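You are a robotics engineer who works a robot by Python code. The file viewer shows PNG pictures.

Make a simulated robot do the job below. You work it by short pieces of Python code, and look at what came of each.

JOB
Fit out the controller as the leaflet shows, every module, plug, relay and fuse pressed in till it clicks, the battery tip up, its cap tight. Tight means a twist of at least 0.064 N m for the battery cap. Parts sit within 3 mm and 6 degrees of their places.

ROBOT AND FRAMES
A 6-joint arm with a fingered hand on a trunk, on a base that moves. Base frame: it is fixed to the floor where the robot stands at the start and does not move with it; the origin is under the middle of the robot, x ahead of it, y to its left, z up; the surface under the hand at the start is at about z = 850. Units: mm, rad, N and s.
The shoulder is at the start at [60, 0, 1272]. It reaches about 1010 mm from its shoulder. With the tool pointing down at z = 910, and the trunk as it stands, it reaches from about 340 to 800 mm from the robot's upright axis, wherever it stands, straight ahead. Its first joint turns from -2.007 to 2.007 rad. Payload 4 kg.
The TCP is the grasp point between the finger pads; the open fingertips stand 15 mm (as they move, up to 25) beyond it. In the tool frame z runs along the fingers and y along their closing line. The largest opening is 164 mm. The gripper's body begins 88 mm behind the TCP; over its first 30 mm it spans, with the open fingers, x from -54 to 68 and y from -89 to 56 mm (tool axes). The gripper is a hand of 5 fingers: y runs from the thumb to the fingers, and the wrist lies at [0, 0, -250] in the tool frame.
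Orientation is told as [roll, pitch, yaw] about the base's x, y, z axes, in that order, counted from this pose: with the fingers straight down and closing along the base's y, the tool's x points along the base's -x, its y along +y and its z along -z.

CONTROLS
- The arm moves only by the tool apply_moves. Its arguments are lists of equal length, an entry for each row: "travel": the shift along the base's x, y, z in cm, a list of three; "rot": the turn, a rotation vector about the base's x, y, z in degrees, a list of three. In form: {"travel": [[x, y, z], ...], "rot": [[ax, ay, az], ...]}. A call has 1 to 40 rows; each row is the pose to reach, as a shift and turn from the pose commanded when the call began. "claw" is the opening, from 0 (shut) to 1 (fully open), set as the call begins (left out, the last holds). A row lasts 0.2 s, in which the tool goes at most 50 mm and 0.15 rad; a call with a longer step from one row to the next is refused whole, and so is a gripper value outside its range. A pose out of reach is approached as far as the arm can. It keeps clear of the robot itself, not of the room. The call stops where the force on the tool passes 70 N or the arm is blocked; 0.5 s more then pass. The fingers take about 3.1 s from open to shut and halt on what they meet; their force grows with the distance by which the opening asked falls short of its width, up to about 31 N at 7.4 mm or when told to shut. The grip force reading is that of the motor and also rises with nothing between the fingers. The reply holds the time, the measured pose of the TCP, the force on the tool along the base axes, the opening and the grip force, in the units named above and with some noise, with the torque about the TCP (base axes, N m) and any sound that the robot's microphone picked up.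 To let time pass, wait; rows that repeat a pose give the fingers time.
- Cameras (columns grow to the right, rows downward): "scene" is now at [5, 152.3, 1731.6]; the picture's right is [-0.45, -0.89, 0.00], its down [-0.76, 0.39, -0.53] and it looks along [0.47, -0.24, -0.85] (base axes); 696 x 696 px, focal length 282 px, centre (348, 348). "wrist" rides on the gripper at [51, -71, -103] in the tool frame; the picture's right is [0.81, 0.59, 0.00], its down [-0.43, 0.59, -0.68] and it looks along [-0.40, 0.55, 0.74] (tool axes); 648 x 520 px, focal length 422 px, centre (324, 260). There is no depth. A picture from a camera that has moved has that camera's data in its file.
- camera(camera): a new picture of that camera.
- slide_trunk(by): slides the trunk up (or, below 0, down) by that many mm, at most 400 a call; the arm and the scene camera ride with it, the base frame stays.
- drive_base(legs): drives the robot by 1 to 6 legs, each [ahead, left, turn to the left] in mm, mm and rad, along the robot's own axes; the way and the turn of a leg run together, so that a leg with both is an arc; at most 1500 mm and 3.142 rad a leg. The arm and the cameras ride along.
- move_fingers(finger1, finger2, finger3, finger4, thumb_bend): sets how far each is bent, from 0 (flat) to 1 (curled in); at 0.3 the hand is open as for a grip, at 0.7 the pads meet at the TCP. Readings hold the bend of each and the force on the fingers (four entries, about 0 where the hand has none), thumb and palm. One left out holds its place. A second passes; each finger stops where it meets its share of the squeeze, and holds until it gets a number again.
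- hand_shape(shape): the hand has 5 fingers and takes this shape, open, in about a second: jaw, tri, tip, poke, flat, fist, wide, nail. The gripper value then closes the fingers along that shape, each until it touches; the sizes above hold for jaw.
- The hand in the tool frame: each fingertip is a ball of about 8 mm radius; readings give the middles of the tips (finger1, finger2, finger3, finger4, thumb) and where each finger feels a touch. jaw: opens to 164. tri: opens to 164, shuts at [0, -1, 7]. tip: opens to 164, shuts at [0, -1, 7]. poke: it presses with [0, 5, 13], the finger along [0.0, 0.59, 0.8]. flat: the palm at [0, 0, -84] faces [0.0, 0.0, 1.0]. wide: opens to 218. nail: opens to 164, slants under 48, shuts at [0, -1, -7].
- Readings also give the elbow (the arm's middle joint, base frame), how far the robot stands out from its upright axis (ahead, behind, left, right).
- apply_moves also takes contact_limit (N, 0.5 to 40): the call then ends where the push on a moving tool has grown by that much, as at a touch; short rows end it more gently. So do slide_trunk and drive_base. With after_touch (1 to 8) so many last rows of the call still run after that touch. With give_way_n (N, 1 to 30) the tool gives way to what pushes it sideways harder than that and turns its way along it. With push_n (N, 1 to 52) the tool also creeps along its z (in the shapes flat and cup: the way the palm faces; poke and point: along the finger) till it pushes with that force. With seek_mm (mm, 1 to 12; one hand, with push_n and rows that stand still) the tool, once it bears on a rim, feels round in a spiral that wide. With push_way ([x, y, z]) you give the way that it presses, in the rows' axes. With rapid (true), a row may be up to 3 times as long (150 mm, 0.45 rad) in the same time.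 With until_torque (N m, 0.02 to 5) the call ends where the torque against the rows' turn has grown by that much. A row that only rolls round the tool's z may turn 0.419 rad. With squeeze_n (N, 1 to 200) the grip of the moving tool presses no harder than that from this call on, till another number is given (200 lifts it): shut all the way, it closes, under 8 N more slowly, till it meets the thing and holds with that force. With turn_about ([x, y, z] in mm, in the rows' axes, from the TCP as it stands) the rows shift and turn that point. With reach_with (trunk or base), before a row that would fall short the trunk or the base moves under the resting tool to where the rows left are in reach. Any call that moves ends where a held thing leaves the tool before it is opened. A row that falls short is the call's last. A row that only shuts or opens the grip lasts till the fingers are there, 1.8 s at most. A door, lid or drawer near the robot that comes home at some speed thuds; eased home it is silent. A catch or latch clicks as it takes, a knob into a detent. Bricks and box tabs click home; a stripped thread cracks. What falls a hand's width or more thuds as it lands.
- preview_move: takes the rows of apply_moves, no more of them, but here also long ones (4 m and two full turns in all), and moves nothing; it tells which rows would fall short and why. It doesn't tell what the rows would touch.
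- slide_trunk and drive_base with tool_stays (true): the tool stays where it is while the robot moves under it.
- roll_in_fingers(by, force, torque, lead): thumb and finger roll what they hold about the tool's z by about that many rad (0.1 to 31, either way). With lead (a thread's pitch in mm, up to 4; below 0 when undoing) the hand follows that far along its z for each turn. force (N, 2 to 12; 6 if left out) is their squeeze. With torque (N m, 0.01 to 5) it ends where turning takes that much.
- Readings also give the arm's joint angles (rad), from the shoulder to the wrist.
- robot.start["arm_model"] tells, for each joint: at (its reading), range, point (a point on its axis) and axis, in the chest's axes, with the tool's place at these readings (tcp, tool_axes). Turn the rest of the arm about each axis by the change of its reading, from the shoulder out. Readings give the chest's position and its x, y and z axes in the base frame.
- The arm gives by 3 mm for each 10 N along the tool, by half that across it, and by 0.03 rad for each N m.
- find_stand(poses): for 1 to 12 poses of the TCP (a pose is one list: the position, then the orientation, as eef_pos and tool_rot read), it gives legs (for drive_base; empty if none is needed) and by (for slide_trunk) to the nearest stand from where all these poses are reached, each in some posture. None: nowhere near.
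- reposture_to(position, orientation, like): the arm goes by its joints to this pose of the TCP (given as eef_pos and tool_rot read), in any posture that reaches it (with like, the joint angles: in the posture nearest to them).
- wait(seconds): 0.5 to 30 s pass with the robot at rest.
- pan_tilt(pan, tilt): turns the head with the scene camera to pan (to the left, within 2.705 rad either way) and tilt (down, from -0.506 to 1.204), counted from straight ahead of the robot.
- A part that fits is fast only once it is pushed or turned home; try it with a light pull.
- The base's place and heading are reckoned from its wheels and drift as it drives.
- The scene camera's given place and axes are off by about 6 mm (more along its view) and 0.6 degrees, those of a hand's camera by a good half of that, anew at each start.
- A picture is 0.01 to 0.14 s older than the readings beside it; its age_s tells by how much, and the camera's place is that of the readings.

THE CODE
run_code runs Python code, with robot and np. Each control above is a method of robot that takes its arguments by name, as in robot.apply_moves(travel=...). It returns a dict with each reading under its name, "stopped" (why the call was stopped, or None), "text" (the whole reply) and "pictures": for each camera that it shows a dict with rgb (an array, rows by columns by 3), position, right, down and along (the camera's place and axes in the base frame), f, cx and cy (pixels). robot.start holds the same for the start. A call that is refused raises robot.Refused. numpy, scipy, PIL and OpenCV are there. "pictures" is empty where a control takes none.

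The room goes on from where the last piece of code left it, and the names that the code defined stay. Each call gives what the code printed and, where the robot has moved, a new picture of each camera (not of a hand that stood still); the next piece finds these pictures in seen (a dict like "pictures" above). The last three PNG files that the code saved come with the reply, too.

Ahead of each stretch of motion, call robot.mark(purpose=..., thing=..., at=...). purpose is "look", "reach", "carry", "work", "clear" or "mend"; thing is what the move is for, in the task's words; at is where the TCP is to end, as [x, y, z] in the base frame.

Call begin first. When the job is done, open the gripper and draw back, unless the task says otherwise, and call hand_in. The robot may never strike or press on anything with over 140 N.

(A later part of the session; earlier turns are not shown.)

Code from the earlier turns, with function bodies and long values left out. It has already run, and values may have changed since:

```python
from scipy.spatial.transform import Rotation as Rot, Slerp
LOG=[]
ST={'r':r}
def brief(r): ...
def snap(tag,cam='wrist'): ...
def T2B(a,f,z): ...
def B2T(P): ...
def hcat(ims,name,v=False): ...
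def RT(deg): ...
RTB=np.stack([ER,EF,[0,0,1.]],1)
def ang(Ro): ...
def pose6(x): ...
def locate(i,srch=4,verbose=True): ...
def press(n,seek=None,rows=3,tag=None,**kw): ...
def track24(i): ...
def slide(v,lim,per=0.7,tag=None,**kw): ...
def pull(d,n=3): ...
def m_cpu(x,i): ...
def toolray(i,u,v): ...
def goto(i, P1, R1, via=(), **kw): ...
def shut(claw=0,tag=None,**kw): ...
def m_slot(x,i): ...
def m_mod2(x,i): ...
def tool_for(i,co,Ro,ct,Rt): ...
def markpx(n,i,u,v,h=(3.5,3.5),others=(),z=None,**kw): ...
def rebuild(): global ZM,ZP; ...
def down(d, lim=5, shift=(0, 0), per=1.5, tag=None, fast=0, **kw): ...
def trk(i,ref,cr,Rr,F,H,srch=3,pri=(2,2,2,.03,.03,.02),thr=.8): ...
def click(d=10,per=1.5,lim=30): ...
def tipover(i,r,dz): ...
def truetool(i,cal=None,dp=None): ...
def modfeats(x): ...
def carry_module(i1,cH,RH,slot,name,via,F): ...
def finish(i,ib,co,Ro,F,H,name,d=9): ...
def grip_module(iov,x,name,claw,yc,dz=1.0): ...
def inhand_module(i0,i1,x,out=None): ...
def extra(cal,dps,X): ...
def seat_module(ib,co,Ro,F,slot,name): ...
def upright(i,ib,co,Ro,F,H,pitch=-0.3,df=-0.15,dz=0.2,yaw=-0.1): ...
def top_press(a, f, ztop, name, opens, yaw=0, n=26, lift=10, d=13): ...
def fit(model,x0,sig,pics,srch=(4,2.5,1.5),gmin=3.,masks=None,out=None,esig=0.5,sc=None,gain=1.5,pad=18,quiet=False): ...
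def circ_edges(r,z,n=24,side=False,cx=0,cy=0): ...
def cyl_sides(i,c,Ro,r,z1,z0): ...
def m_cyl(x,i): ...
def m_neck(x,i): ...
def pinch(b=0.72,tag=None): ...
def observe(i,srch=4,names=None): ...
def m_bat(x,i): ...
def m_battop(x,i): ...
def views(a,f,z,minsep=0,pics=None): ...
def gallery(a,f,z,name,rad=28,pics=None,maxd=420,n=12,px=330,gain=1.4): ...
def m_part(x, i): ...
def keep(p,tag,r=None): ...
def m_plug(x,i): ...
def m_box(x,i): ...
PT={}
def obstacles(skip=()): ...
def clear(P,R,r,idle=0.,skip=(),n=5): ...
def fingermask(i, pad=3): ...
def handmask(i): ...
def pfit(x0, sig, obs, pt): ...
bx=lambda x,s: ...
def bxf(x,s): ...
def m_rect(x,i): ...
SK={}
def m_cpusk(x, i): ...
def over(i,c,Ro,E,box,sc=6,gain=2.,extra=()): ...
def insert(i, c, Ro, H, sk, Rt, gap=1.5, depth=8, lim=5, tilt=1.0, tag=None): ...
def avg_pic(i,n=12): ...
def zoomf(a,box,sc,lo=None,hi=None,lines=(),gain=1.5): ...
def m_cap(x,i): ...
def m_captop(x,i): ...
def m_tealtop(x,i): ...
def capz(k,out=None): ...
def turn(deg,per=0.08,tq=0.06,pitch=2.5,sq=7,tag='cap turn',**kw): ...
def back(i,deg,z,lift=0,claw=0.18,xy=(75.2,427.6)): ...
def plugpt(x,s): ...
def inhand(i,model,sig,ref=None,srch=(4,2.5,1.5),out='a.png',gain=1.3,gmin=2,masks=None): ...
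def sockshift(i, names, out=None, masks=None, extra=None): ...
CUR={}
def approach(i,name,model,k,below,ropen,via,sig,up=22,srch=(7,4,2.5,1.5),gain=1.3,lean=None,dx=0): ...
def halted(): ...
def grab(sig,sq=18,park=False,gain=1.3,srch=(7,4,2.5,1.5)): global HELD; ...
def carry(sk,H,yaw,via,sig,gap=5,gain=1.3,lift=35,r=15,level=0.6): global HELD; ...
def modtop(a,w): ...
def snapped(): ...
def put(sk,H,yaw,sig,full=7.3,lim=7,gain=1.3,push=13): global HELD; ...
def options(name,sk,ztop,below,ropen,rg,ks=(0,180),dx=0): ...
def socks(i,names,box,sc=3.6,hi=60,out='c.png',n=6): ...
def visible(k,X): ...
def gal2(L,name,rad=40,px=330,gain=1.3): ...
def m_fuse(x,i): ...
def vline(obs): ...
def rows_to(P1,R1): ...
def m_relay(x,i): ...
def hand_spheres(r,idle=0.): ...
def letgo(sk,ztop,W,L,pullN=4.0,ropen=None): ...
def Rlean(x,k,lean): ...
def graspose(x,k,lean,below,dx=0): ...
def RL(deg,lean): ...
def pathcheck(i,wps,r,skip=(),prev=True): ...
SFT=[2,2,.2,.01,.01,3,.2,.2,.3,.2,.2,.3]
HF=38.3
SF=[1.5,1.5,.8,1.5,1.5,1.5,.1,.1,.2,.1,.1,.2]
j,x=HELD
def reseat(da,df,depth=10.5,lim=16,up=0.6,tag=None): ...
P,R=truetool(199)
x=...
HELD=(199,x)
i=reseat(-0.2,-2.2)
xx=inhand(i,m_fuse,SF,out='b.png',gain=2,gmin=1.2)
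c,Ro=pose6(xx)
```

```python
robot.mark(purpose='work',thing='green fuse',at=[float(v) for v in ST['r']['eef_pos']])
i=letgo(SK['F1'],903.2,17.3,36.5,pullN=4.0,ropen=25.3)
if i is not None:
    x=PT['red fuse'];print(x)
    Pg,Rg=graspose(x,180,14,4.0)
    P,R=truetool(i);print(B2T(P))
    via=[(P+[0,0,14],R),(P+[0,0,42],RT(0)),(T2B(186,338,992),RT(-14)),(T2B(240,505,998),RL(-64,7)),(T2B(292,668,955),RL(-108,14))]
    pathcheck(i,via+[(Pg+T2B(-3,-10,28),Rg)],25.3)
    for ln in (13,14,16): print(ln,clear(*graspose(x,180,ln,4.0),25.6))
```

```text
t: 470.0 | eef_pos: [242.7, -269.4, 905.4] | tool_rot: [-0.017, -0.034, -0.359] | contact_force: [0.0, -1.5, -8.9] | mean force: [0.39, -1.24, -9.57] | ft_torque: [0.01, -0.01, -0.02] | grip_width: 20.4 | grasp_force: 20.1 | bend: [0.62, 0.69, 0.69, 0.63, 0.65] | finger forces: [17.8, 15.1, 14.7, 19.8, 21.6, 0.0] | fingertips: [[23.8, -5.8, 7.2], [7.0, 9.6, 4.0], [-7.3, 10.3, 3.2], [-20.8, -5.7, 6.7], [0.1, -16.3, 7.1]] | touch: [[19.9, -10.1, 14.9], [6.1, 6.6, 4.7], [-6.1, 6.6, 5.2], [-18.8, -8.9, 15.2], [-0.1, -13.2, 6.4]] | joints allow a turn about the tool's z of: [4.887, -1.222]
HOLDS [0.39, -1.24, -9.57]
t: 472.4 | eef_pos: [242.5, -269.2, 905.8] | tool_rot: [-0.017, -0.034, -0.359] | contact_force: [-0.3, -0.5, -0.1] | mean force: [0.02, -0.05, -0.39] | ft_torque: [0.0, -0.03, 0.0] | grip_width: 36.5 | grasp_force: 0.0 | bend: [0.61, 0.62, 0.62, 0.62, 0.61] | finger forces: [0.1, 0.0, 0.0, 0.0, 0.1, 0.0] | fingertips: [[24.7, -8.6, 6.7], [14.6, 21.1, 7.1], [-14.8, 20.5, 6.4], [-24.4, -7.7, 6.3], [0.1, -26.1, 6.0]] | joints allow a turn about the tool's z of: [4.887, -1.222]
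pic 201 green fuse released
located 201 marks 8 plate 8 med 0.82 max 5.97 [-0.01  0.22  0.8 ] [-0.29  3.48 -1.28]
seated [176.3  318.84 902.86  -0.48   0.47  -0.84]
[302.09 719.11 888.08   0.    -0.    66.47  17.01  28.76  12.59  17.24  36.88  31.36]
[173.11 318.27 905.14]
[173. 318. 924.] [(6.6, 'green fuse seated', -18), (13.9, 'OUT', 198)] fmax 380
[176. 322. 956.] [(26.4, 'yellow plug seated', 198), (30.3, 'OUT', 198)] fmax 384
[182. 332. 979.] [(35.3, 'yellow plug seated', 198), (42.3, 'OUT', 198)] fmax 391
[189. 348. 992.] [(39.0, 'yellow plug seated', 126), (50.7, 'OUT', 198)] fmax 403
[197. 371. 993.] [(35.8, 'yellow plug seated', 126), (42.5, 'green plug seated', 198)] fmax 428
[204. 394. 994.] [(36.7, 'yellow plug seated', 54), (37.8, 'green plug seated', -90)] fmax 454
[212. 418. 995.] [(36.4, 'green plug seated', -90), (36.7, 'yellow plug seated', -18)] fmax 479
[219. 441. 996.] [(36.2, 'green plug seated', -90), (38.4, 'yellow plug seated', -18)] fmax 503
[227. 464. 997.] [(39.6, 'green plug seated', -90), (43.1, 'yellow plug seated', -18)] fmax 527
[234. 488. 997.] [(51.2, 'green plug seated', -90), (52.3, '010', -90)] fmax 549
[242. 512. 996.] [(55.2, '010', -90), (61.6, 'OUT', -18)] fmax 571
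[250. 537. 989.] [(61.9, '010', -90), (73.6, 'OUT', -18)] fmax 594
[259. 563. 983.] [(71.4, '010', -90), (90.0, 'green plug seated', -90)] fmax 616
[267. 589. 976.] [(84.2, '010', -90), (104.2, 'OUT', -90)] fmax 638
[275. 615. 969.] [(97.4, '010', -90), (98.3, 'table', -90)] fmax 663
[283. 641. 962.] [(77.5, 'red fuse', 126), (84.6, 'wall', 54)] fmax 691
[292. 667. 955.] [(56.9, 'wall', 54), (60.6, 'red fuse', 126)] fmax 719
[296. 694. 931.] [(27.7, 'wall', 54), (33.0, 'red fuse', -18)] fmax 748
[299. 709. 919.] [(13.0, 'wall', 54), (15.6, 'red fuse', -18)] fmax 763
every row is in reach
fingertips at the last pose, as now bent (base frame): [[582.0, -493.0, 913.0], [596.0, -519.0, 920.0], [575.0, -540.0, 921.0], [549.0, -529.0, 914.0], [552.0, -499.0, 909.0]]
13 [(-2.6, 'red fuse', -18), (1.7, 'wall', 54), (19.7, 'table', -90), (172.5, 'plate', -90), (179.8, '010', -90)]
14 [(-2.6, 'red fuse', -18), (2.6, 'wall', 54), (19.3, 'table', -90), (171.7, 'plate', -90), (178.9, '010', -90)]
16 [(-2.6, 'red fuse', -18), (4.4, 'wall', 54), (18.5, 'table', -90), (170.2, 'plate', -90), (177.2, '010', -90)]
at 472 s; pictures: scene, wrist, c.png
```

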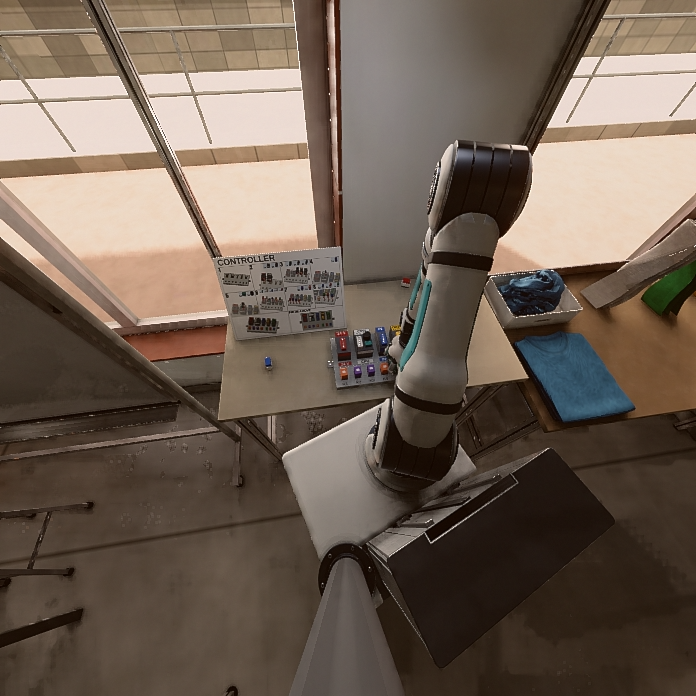

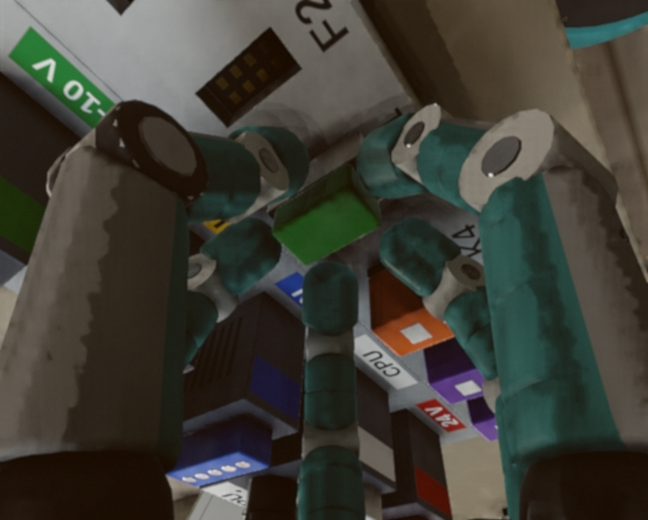

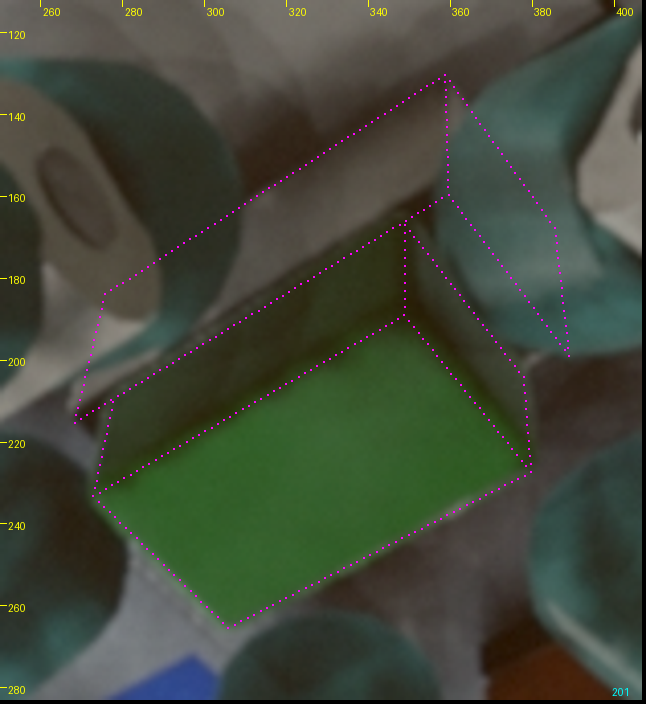

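```python
x=PT['red fuse'];Pg,Rg=graspose(x,180,15,3.0)
P,R=truetool(201)
via=[(P+[0,0,14],R),(P+[0,0,42],RT(0)),(T2B(186,338,992),RT(-14)),(T2B(240,505,998),RL(-64,7)),(T2B(292,668,955),RL(-108,15))]
robot.mark(purpose='reach',thing='red fuse',at=[float(v) for v in Pg])
i=goto(201,Pg+T2B(-2,-9,27),Rg,via=via,tag='red fuse over')
locate(i)
xx=fit(m_fuse,x,SFT,[i],srch=(9,6,4,2.5,1.5),gmin=2,out='a.png',gain=1.8)
print(B2T(truetool(i)[0]))
```

```text
t: 477.3 | eef_pos: [571.0, -516.9, 922.0] | tool_rot: [0.264, 0.0, -2.316] | contact_force: [-0.1, -0.3, -0.9] | ft_torque: [0.01, -0.01, 0.02] | grip_width: 36.6 | grasp_force: 0.1 | bend: [0.61, 0.62, 0.62, 0.62, 0.61] | finger forces: [0.0, 0.0, 0.1, 0.0, 0.0, 0.0] | fingertips: [[23.8, -8.5, 7.2], [14.6, 21.1, 7.1], [-14.8, 20.5, 6.4], [-24.4, -7.7, 6.3], [0.1, -26.1, 6.0]] | joints allow a turn about the tool's z of: [2.793, -3.142]
pic 202 red fuse over
located 202 no marks
fit [302.46 719.67 888.17   0.    -0.    66.82  17.06  28.86  12.4   17.32  36.93  31.61] sd [0.15 0.15 0.19 0.01 0.01 0.33] n 127 in 0.89
[299.39 710.22 922.69]
at 477 s; pictures: scene, wrist, a.png
```

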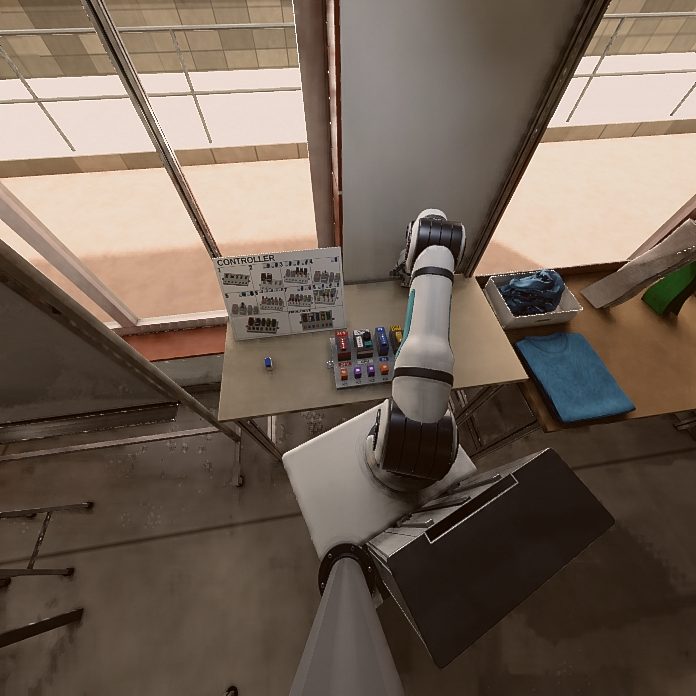

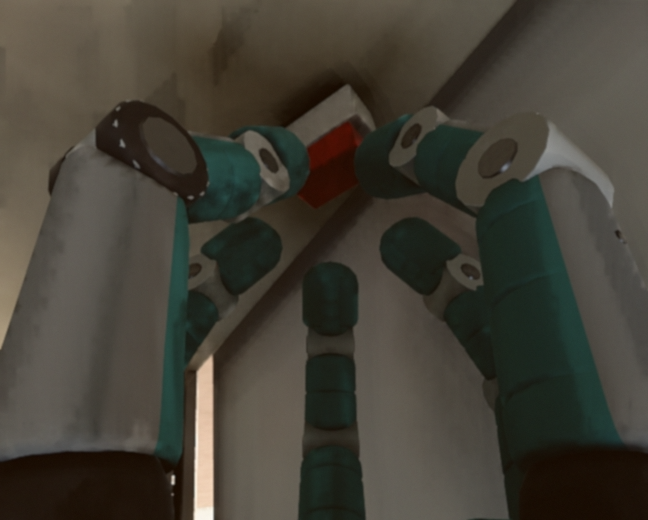

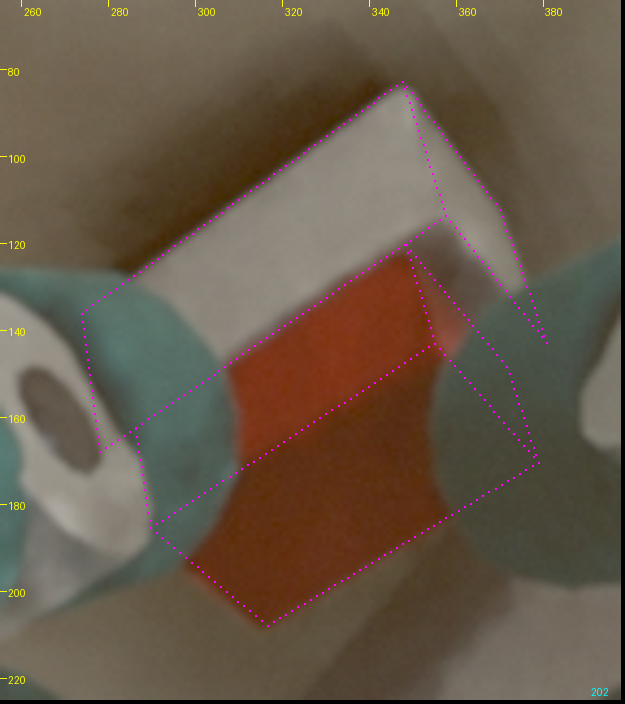

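```python
xg=xx.copy();xg[2]=888.4
Pg,Rg=graspose(xg,180,15,3.2);Pg=Pg+T2B(-.3,-.7,0)
CUR.clear();CUR.update(name='red fuse',model=m_fuse,k=180,below=3.2,x=xg,i=202,ropen=26.2,dx=0,snap=False)
i=goto(202,Pg,Rg,via=[(Pg+[0,0,15],Rg)],tag='red fuse down',step=5,contact_limit=3)
locate(i);print(halted())
FD2=[16.85,28.85,12.9,17.45,36.8,31.25]
x0=fit(m_fuse,[*xg[:6],*FD2],[2,2,.05,.01,.01,2,.2,.2,.3,.2,.2,.3],[i],srch=(7,4,2.5,1.5),gmin=2,out='a.png',gain=1.8)
x1=fit(m_fuse,[*xg[:6],*FD2],[2,2,2,.01,.01,2,.05,.05,.1,.05,.05,.1],[i],srch=(7,4,2.5,1.5),gmin=2)
P,R=truetool(i);print(B2T(P),(graspose(x0,180,15,3.2)[0]-P)@R,(graspose(x1,180,15,3.2)[0]-P)@R)
```

```text
t: 479.4 | eef_pos: [576.7, -520.6, 891.3] | tool_rot: [0.264, 0.0, -2.316] | contact_force: [-0.2, -0.1, 0.1] | ft_torque: [0.05, -0.02, 0.0] | grip_width: 36.6 | grasp_force: 0.0 | bend: [0.61, 0.62, 0.62, 0.62, 0.61] | finger forces: [0.2, 0.0, 0.0, 0.0, 0.1, 0.0] | fingertips: [[23.8, -8.5, 7.2], [14.6, 21.1, 7.1], [-14.8, 20.5, 6.4], [-24.4, -7.7, 6.3], [0.1, -26.1, 6.0]] | joints allow a turn about the tool's z of: [2.793, -2.967]
pic 203 red fuse down
located 203 no marks
False
fit [302.29 719.05 888.41   0.    -0.    65.27  17.21  29.08  13.48  17.59  36.81  31.26] sd [0.1  0.09 0.05 0.01 0.01 0.25] n 147 in 0.86
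fit [300.44 717.03 890.73  -0.    -0.    65.3   16.87  28.88  12.97  17.45  36.79  31.16] sd [0.19 0.17 0.21 0.01 0.01 0.27] n 159 in 0.80
[301.53 717.28 891.62] [ 0.02  1.24 -0.11] [ 0.91 -0.68 -3.02]
at 479 s; pictures: scene, wrist, a.png
```

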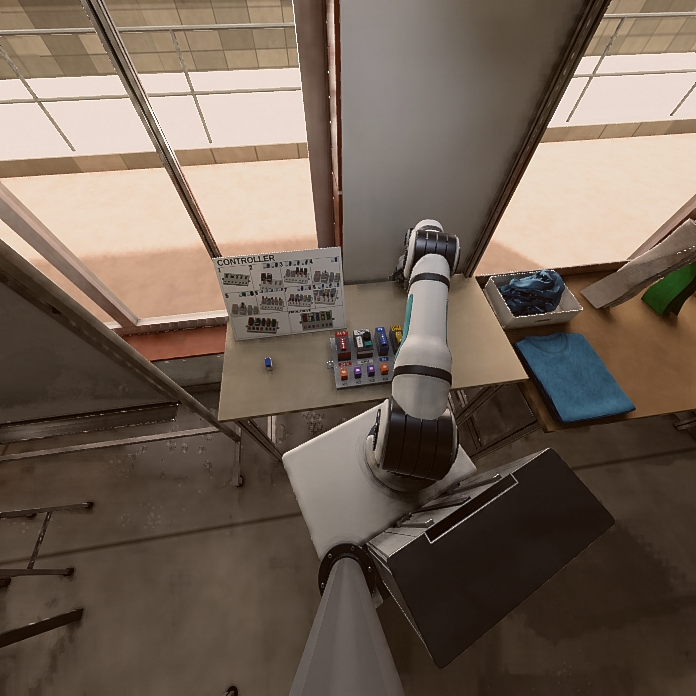

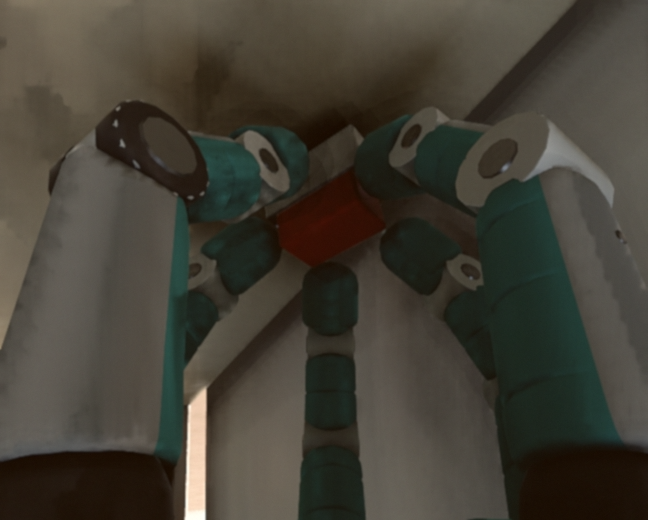

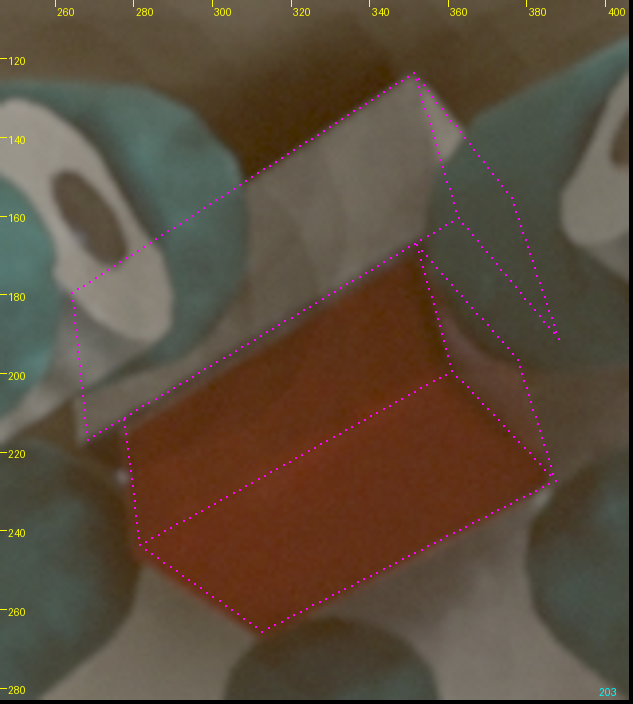

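```python
shut(0,squeeze_n=20)
j=snap('red fuse held');LOG[j]['dp']=LOG[203]['dp']
P,R=truetool(j)
xa=x0.copy();xa[6:]=FD2;xa[4]=-13;xa[:3]=B2T(P+R@np.array([0,-2,1.2]))
xx=fit(m_fuse,xa,[2,2,.8,3,4,2.5,.1,.1,.2,.1,.1,.2],[j],srch=(9,7,4,3,2,1.5,1.5),gmin=1.5,out='a.png',gain=2);c,Ro=pose6(xx)
print('in tool',(c-P)@R, 'axis in tool',Ro[:,2]@R,'x axis',Ro[:,0]@R);HELD=(j,xx)
```

```text
t: 481.1 | eef_pos: [576.7, -520.9, 891.0] | tool_rot: [0.264, 0.0, -2.316] | contact_force: [1.6, -0.2, 0.0] | mean force: [-0.01, 0.47, 1.39] | ft_torque: [-0.02, -0.01, 0.01] | grip_width: 21.6 | grasp_force: 20.4 | bend: [0.63, 0.69, 0.69, 0.62, 0.65] | finger forces: [20.4, 14.3, 13.0, 21.1, 16.2, 0.0] | fingertips: [[21.0, -5.9, 6.7], [7.2, 11.6, 4.1], [-6.4, 10.1, 4.2], [-22.1, -5.9, 7.0], [-0.1, -16.7, 5.6]] | touch: [[18.4, -9.5, 14.3], [5.8, 8.3, 4.2], [-7.4, 7.1, 4.4], [-20.0, -9.0, 14.5], [-0.1, -12.8, 7.1]] | joints allow a turn about the tool's z of: [2.793, -2.967]
pic 204 red fuse held
fit [301.49 714.58 890.01  -0.61 -16.72  65.97  16.84  28.89  12.81  17.42  36.81  31.27] sd [0.26 0.23 0.28 0.28 0.3  0.29] n 135 in 0.83
in tool [-0.8  -2.99  0.56] axis in tool [ 0.01 -0.03 -1.  ] x axis [-0.01  1.   -0.03]
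at 481 s; pictures: scene, wrist, a.png
```

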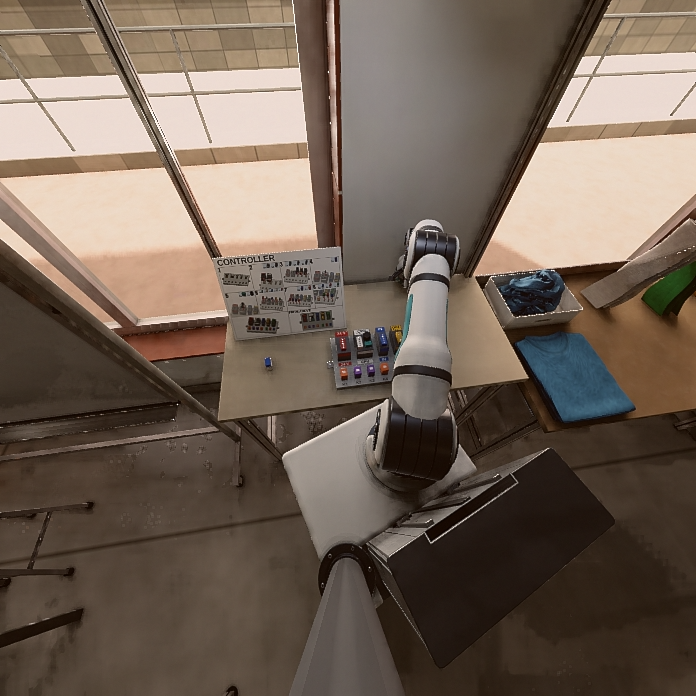

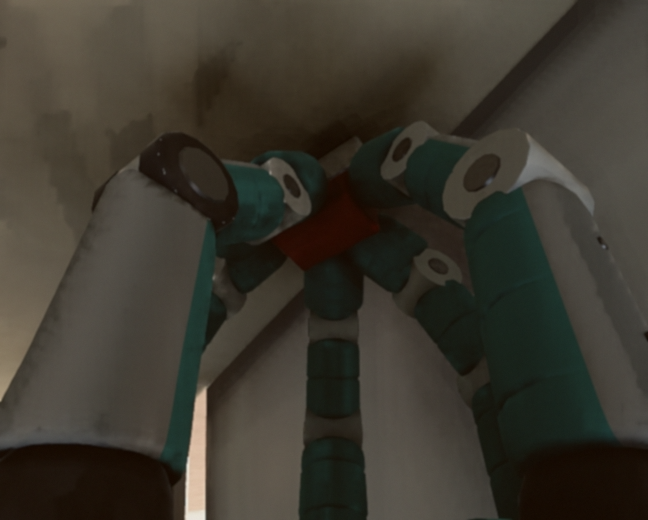

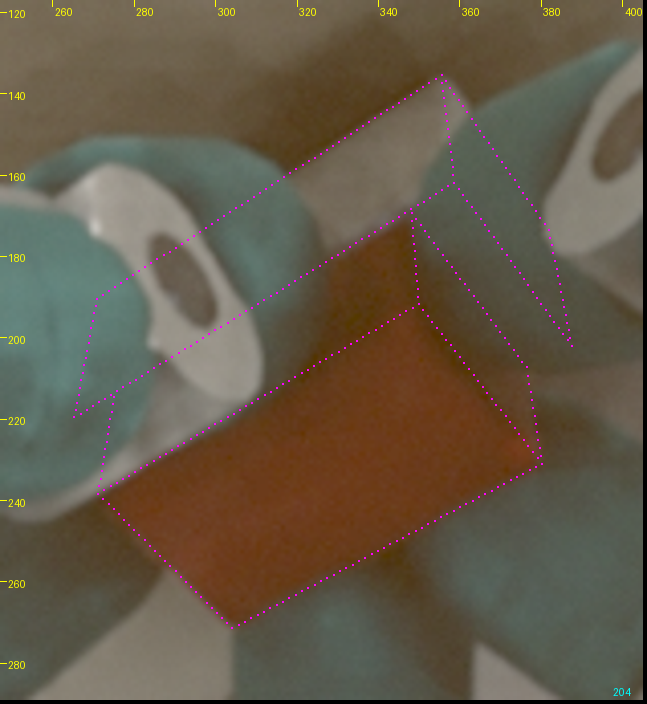

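```python
via=[(T2B(290,682,962),RL(-106,13)),(T2B(255,520,1008),RL(-64,7)),(T2B(222,350,1005),RT(-10)),(T2B(216,320,962),RT(0))]
i=carry(SK['F2'],HF,180,via,SF,gap=4,level=1,lift=30,r=15)
socks(i,('F2','F3'),(290,90,400,200),sc=6,hi=150)
sh=sockshift(i,['F3'])
```

```text
clear seated [(0.1, 'green fuse seated', 126), (11.3, '010', 198), (15.0, 'plate', 126), (17.4, 'green plug seated', 198)]
t: 485.4 | eef_pos: [228.9, -308.5, 914.0] | tool_rot: [-0.026, 0.013, -0.322] | contact_force: [0.3, -0.4, -0.4] | ft_torque: [0.01, 0.0, 0.0] | grip_width: 21.4 | grasp_force: 20.5 | bend: [0.63, 0.68, 0.68, 0.62, 0.65] | finger forces: [22.9, 10.7, 9.0, 23.7, 20.5, 0.1] | fingertips: [[21.0, -5.9, 6.7], [8.6, 11.5, 5.5], [-8.5, 11.8, 4.8], [-22.0, -6.5, 6.9], [0.0, -15.5, 6.4]] | touch: [[18.3, -10.3, 15.8], [7.2, 5.9, 4.3], [-7.5, 6.0, 4.8], [-18.3, -11.1, 15.7], [0.5, -12.4, 5.9]] | joints allow a turn about the tool's z of: [4.887, -1.047]
pic 205 red fuse over
located 205 marks 11 plate 11 med 0.36 max 6.03 [-0.47 -0.95  0.58] [ 0.88  0.53 -1.25]
rigid [ 218.49  318.89  913.76    0.02   -0.17 -179.76] 
fit   [ 218.25  319.64  913.63    2.63    3.28 -179.06]
foot [220.47 317.92 875.43] socket [218.63 319.33 871.5 ]
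socket shift [ 0.38 -0.46  0.04]
at 485 s; pictures: scene, wrist, b.png, c.png
```

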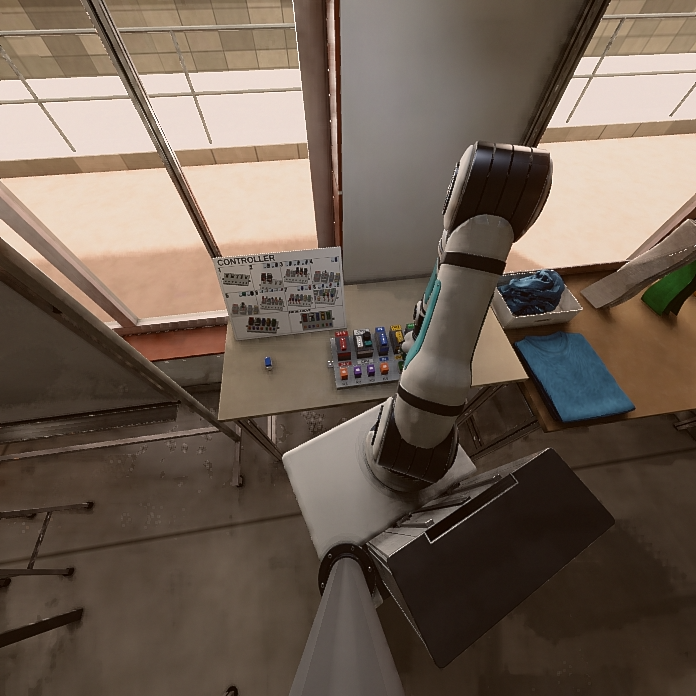

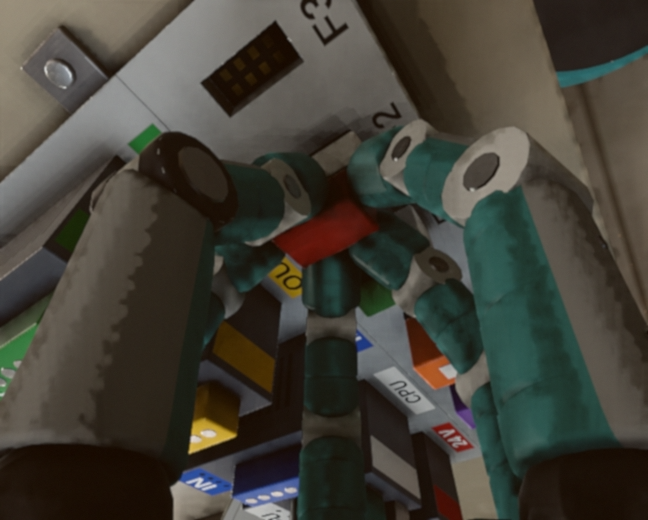

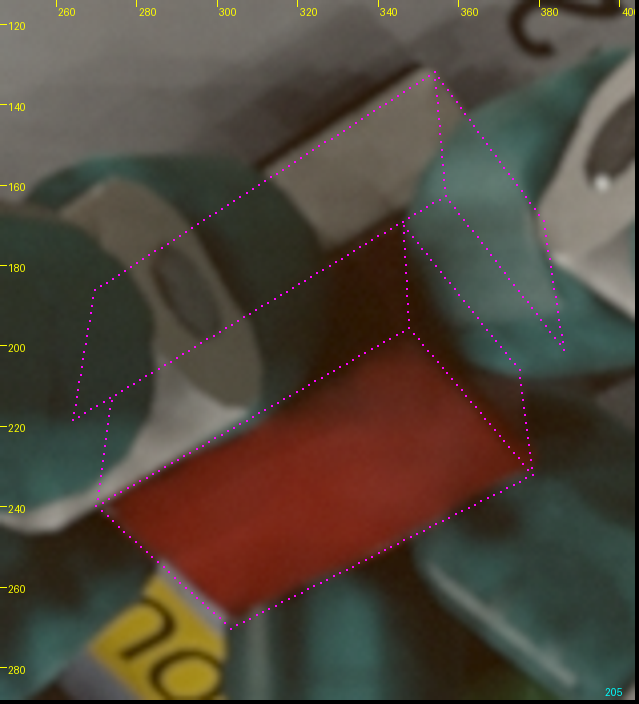

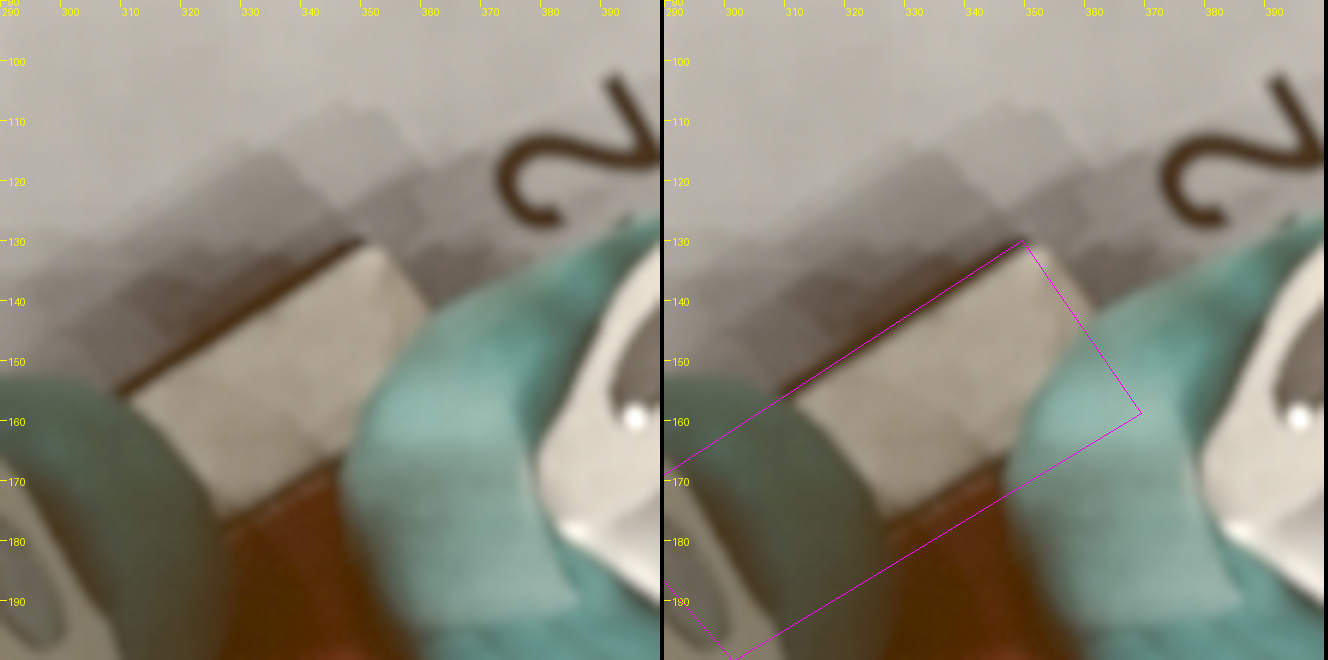

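```python
i=205;P,R=truetool(i)
j,x=HELD
ims=[]
for k,(zt,rx,ry) in enumerate([(912.8,2,5),(913.6,2,5),(912.8,1,2.5)]):
    xa=[218.0,319.8,zt,rx,ry,180.5,*FD2]
    xx,im=fit(m_fuse,xa,[1.5,1.5,.3,2,3,1.5,.1,.1,.2,.1,.1,.2],[i],srch=(4,3,2,1.5,1.5),gmin=1.2,out='',gain=1.8,sc=4.2);c,Ro=pose6(xx);ims.append(im)
    print('foot',B2T(c-Ro[:,2]*HF),'in tool',(c-P)@R,'axis',Ro[:,2]@R)
hcat(ims,'a.png')
A=avg_pic(i,8);hcat([zoomf(A,(255,115,400,285),7,hi=140)],'b.png')
```

```text
fit [217.76 319.85 912.74   3.5    5.81 180.82  16.87  28.85  12.93  17.45  36.77  31.21] sd [0.16 0.11 0.24 0.32 0.32 0.31] n 133 in 0.84
foot [221.66 317.57 874.71] in tool [-1.78 -2.25  1.54] axis [-0.05  0.07 -1.  ]
fit [218.27 319.6  913.48   3.66   5.19 181.39  16.85  28.85  12.97  17.45  36.77  31.18] sd [0.16 0.12 0.25 0.36 0.33 0.33] n 134 in 0.86
foot [221.79 317.24 875.42] in tool [-1.52 -2.78  0.82] axis [-0.05  0.06 -1.  ]
fit [217.79 319.84 912.73   3.39   5.66 180.92  16.86  28.85  12.93  17.45  36.78  31.22] sd [0.15 0.11 0.24 0.32 0.32 0.3 ] n 133 in 0.83
foot [221.6  317.63 874.69] in tool [-1.77 -2.28  1.55] axis [-0.05  0.07 -1.  ]
at 485 s; pictures: b.png
```

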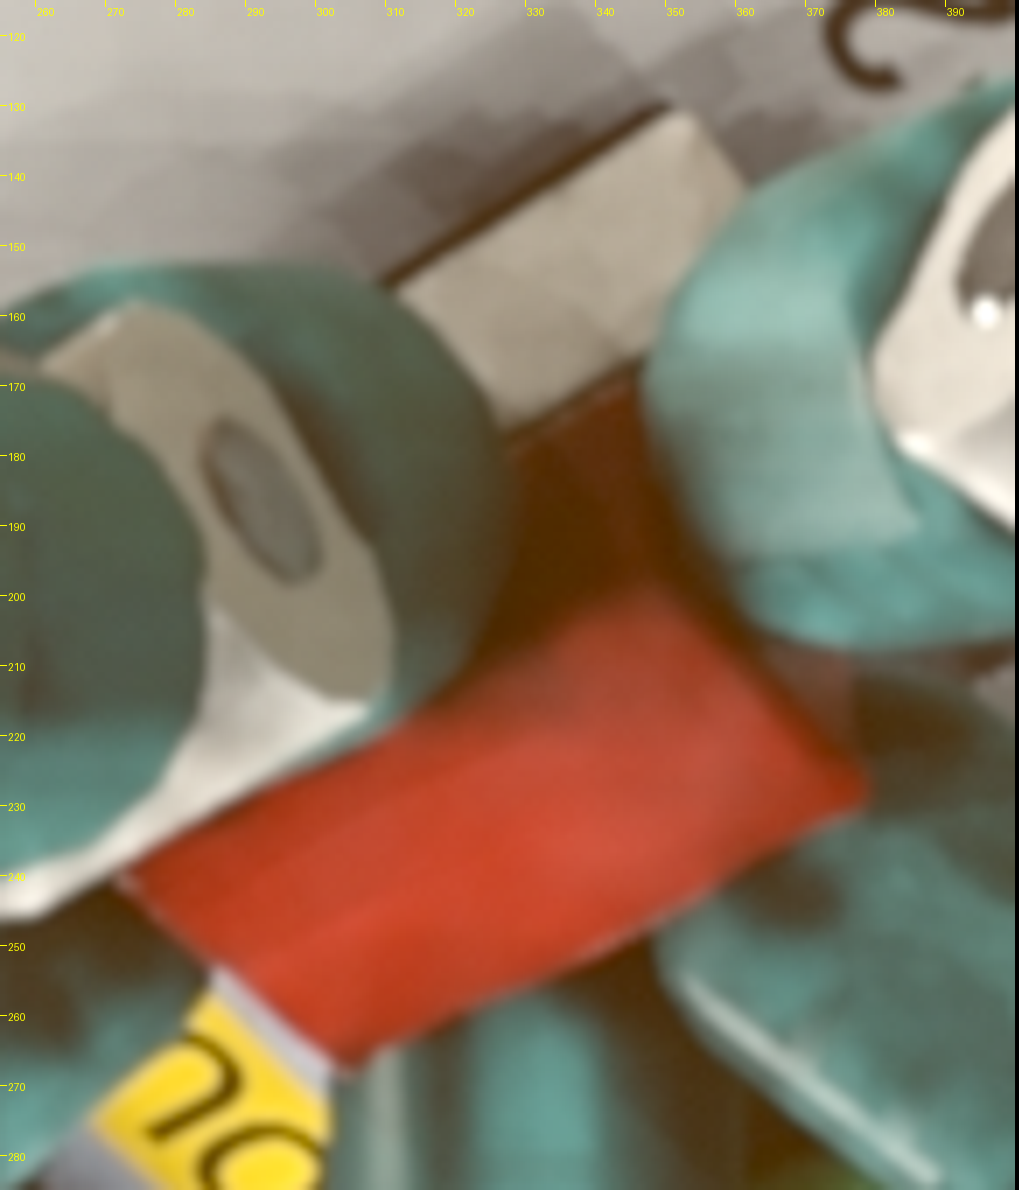

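```python
i=205;P,R=truetool(i)
def tool2x(P,R,p,th,ph,ps):
    Ro=R@Rot.from_euler('xyz',[th,ph,ps],degrees=True).as_matrix()@np.array([[0,1,0],[1,0,0],[0,0,-1.]])
    return [*B2T(P+R@np.array(p,float)),*ang(Ro)]
xa=tool2x(P,R,[-1,-2,2.0],4.5,0,0);print(xa, 'tool axis in table',R[:,2]@RTB)
for sx in (0.5,1.0):
    xx=fit(m_fuse,[*xa,*FD2],[1.5,1.5,.2,sx,2,1.5,.15,.3,.3,.15,.3,.4],[i],srch=(4,3,2,1.5,1.5),gmin=1.2,out='a.png',gain=1.8);c,Ro=pose6(xx)
    print('foot',B2T(c-Ro[:,2]*HF),'white bottom',B2T(c-Ro[:,2]*xx[11]),'in tool',(c-P)@R,'axis',Ro[:,2]@R)
    if sx==0.5: xk=xx.copy()
# the same for the seated green fuse, as a check of the method
for j in (200,):
    P2,R2=truetool(j);s2=sockshift(j,['F2'])
    xg_=fit(m_fuse,[176.6,319.5,902.9,0,0,179.8,*FD2],[1.5,1.5,.2,.3,.3,.5,.15,.3,.3,.15,.3,.4],[j],srch=(4,3,2,1.5,1.5),gmin=1.2);c,Ro=pose6(xg_)
    print('green in tool',(c-P2)@R2,'axis',Ro[:,2]@R2,'vs socket',xg_[:2]-SK['F1'][:2]-s2[:2])
```

```text
[np.float64(217.53165744508524), np.float64(319.06088227347476), np.float64(912.2904957481072), np.float64(0.8019489632494137), np.float64(6.0076816117944745), np.float64(-179.07528812508724)] tool axis in table [ 0.03 -0.01 -1.  ]
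fit [ 217.72  319.43  912.34    1.32    5.1  -179.58   16.82   28.93   12.99   17.46   37.01   31.37] sd [0.13 0.13 0.19 0.37 0.41 0.31] n 107 in 0.90
foot [221.13 318.57 874.21] white bottom [220.51 318.73 881.11] in tool [-1.36 -2.2   1.95] axis [-0.01  0.06 -1.  ]
fit [ 217.69  319.51  912.33    1.79    5.29 -179.46   16.82   28.98   12.96   17.46   36.93   31.3 ] sd [0.13 0.13 0.19 0.46 0.41 0.33] n 104 in 0.92
foot [221.23 318.35 874.21] white bottom [220.58 318.56 881.18] in tool [-1.45 -2.16  1.96] axis [-0.02  0.07 -1.  ]
socket shift [ 0.09 -0.08  0.06]
fit [176.96 319.06 902.84  -0.08  -0.19 179.79  16.83  28.74  13.3   17.46  36.72  30.62] sd [0.12 0.12 0.19 0.25 0.24 0.25] n 121 in 0.84
green in tool [-0.56 -2.97  1.86] axis [-0.03 -0.02 -1.  ] vs socket [ 0.28 -0.35]
at 485 s; pictures: a.png
```

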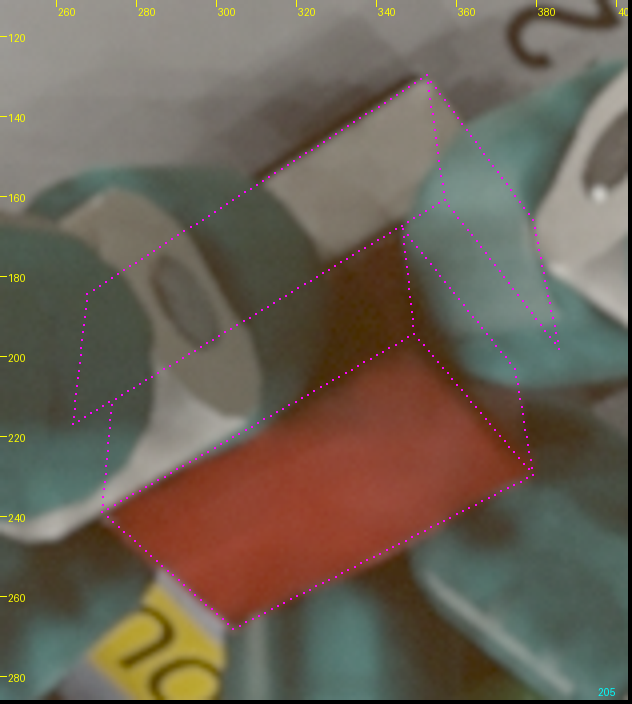

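```python
def lineup(i,x,H,tg,yaw=179.8,frac=1.,tag=None,step=3):
    P,R=truetool(i);c,Ro=pose6(x);Rt=pose6([0,0,0,0,0,yaw])[1]
    rv=Rot.from_matrix(Rt@Ro.T).as_rotvec();rv[:2]*=frac;dR=Rot.from_rotvec(rv).as_matrix()
    ft=c-Ro[:,2]*H;Pm=T2B(*tg)+dR@(P-ft);print('shift',(Pm-P)@RTB,'rot',np.degrees(rv)@RTB)
    j=goto(i,Pm,dR@R,tag=tag,step=step,rstep=.035,contact_limit=4);locate(j);return j
xk[3]=0.9;HELD=(205,xk)
robot.mark(purpose='carry',thing='red fuse',at=[float(v) for v in np.array(ST['r']['eef_pos'])+[0,0,-9]])
i=lineup(205,xk,HF,(219.2,318.6,873.6),frac=.9,tag='red fuse lined')
sh=sockshift(i,['F3'])
xx=inhand(i,m_fuse,[1.5,1.5,.2,.5,2,1.2,.05,.05,.1,.05,.05,.1],srch=(4,3,2,1.5),out='a.png',gain=1.8,gmin=1.2);c,Ro=pose6(xx)
print('foot',B2T(c-Ro[:,2]*HF),'socket',SK['F2'][:3]+sh)
socks(i,('F2','F3'),(290,90,400,200),sc=6,hi=150)
```

```text
shift [ 1.28 -0.77 -0.29] rot [ 0.8   4.59 -0.58]
t: 486.5 | eef_pos: [228.7, -309.1, 914.0] | tool_rot: [0.049, -0.003, -0.328] | contact_force: [0.0, 0.1, -0.4] | ft_torque: [0.0, 0.03, 0.0] | grip_width: 21.4 | grasp_force: 20.0 | bend: [0.63, 0.68, 0.68, 0.62, 0.65] | finger forces: [23.0, 10.7, 9.3, 23.7, 20.6, 0.1] | fingertips: [[21.0, -5.9, 6.7], [8.6, 11.5, 5.5], [-8.5, 11.8, 4.8], [-22.0, -6.5, 6.9], [0.0, -15.5, 6.4]] | touch: [[18.0, -11.1, 15.8], [7.9, 6.3, 4.9], [-7.7, 6.3, 5.0], [-18.9, -11.3, 15.1], [-0.3, -11.6, 5.9]] | joints allow a turn about the tool's z of: [5.236, -0.698]
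pic 206 red fuse lined
located 206 marks 11 plate 11 med 0.43 max 5.30 [-0.17  0.71 -0.38] [-0.34 -0.04 -1.04]
socket shift [-0.32 -0.41  0.03]
rigid [218.76 318.2  913.    -0.1    0.83 179.86] 
fit   [218.7  318.33 913.04   0.46   1.03 179.37]
foot [219.39 318.02 874.74] socket [218.31 318.92 871.53]
at 486 s; pictures: scene, wrist, a.png, c.png
```

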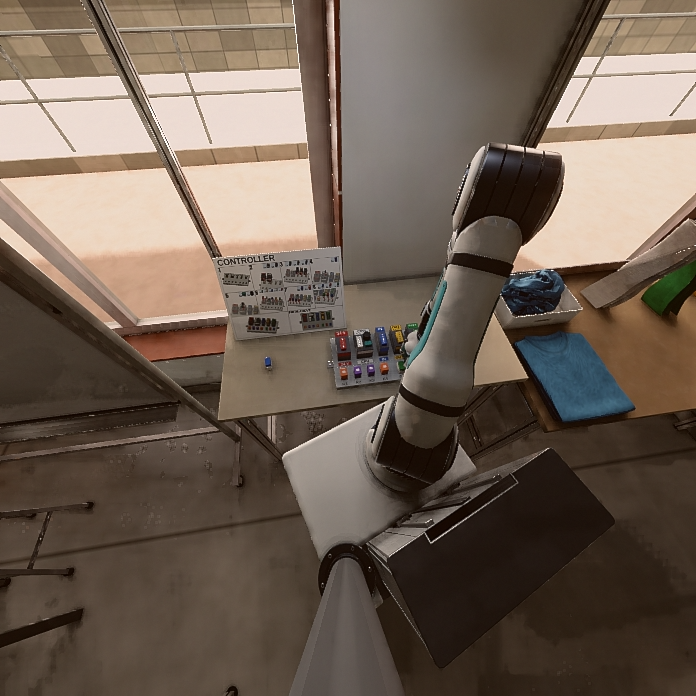

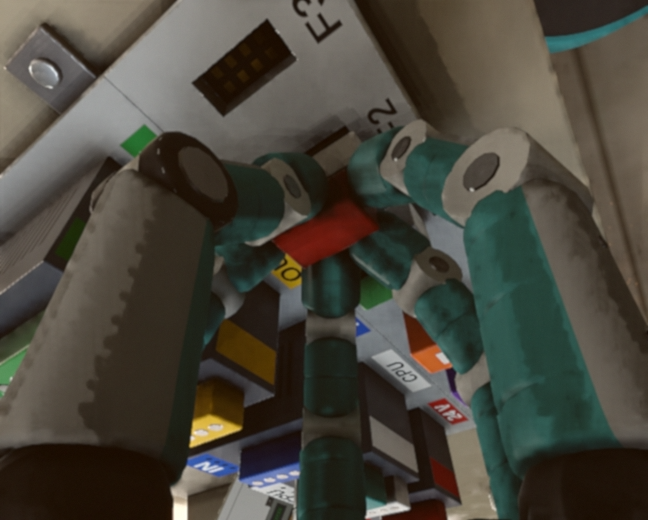

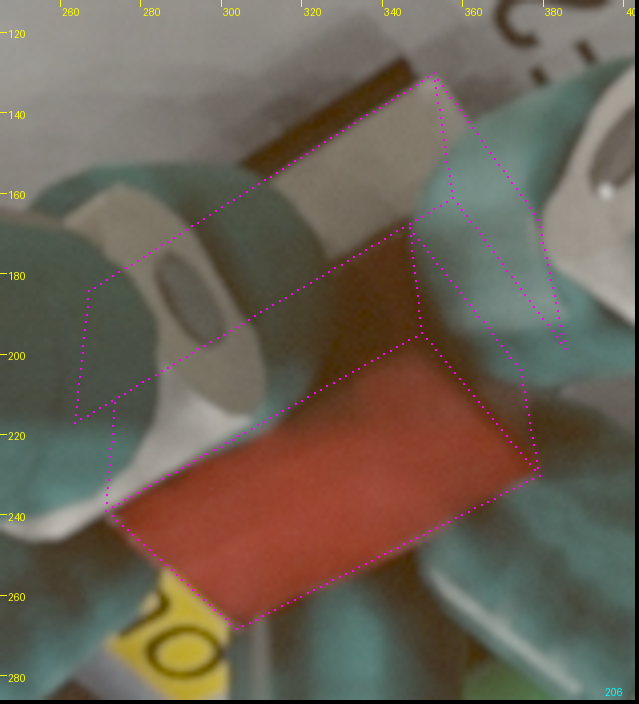

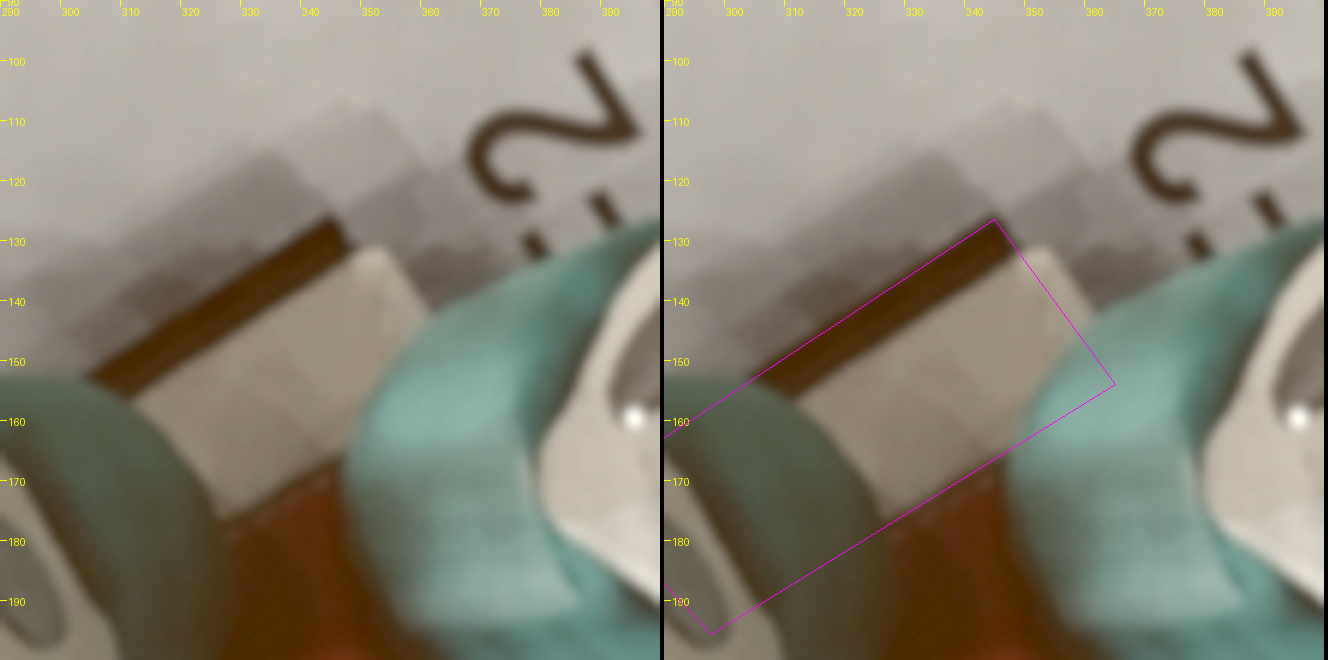

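```python
HELD=(206,xx)
robot.mark(purpose='work',thing='red fuse',at=[float(v) for v in np.array(ST['r']['eef_pos'])+[0,0,-10]])
i=down(13.2,lim=17,shift=(-0.5,0.7),per=1.4,tag='red fuse in');CUR['snap']=snapped();locate(i)
xx=inhand(i,m_fuse,SF,out='b.png',gain=1.8,gmin=1.2);c,Ro=pose6(xx);print('foot',B2T(c-Ro[:,2]*HF),CUR['snap'])
P,R=truetool(i)
for rr in (14,18,22,24,25.3): print(rr,clear(P,R,rr,skip=('red fuse',),n=3))
```

```text
t: 488.9 | eef_pos: [228.3, -308.7, 903.9] | tool_rot: [0.049, -0.005, -0.331] | contact_force: [0.4, 1.1, 9.9] | ft_torque: [0.0, 0.04, 0.0] | grip_width: 21.4 | grasp_force: 19.9 | bend: [0.63, 0.68, 0.68, 0.62, 0.65] | finger forces: [24.8, 10.8, 8.7, 25.1, 20.7, 0.1] | fingertips: [[21.0, -5.9, 6.7], [8.6, 11.5, 5.5], [-8.5, 11.8, 4.8], [-22.0, -6.5, 6.9], [0.0, -15.5, 6.4]] | touch: [[18.3, -9.5, 16.3], [8.4, 5.0, 5.0], [-8.1, 6.2, 4.6], [-18.7, -12.0, 15.7], [0.1, -11.8, 6.1]] | joints allow a turn about the tool's z of: [5.236, -0.698] | heard: snap
pic 207 red fuse in
located 207 marks 11 plate 11 med 0.50 max 7.61 [-0.64 -0.18  0.12] [0.97 0.42 0.34]
rigid [218.64 319.09 902.73   0.33   1.13 179.31] 
fit   [219.94 318.59 904.6   -0.02   2.25 179.2 ]
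foot [221.45 318.59 866.33] True
14 [(4.3, 'green fuse seated', 126), (14.3, '010', 198), (17.1, 'plate', -90)]
18 [(1.7, 'green fuse seated', 126), (10.8, '010', 198), (14.6, 'green plug seated', 198)]
22 [(-1.0, 'green fuse seated', 126), (7.5, '010', 198), (10.7, 'green plug seated', 198)]
24 [(-2.2, 'green fuse seated', 126), (5.9, '010', 198), (8.7, 'green plug seated', 198)]
25.3 [(-3.0, 'green fuse seated', 126), (4.9, '010', 198), (7.4, 'green plug seated', 198)]
at 489 s; pictures: scene, wrist, b.png
```

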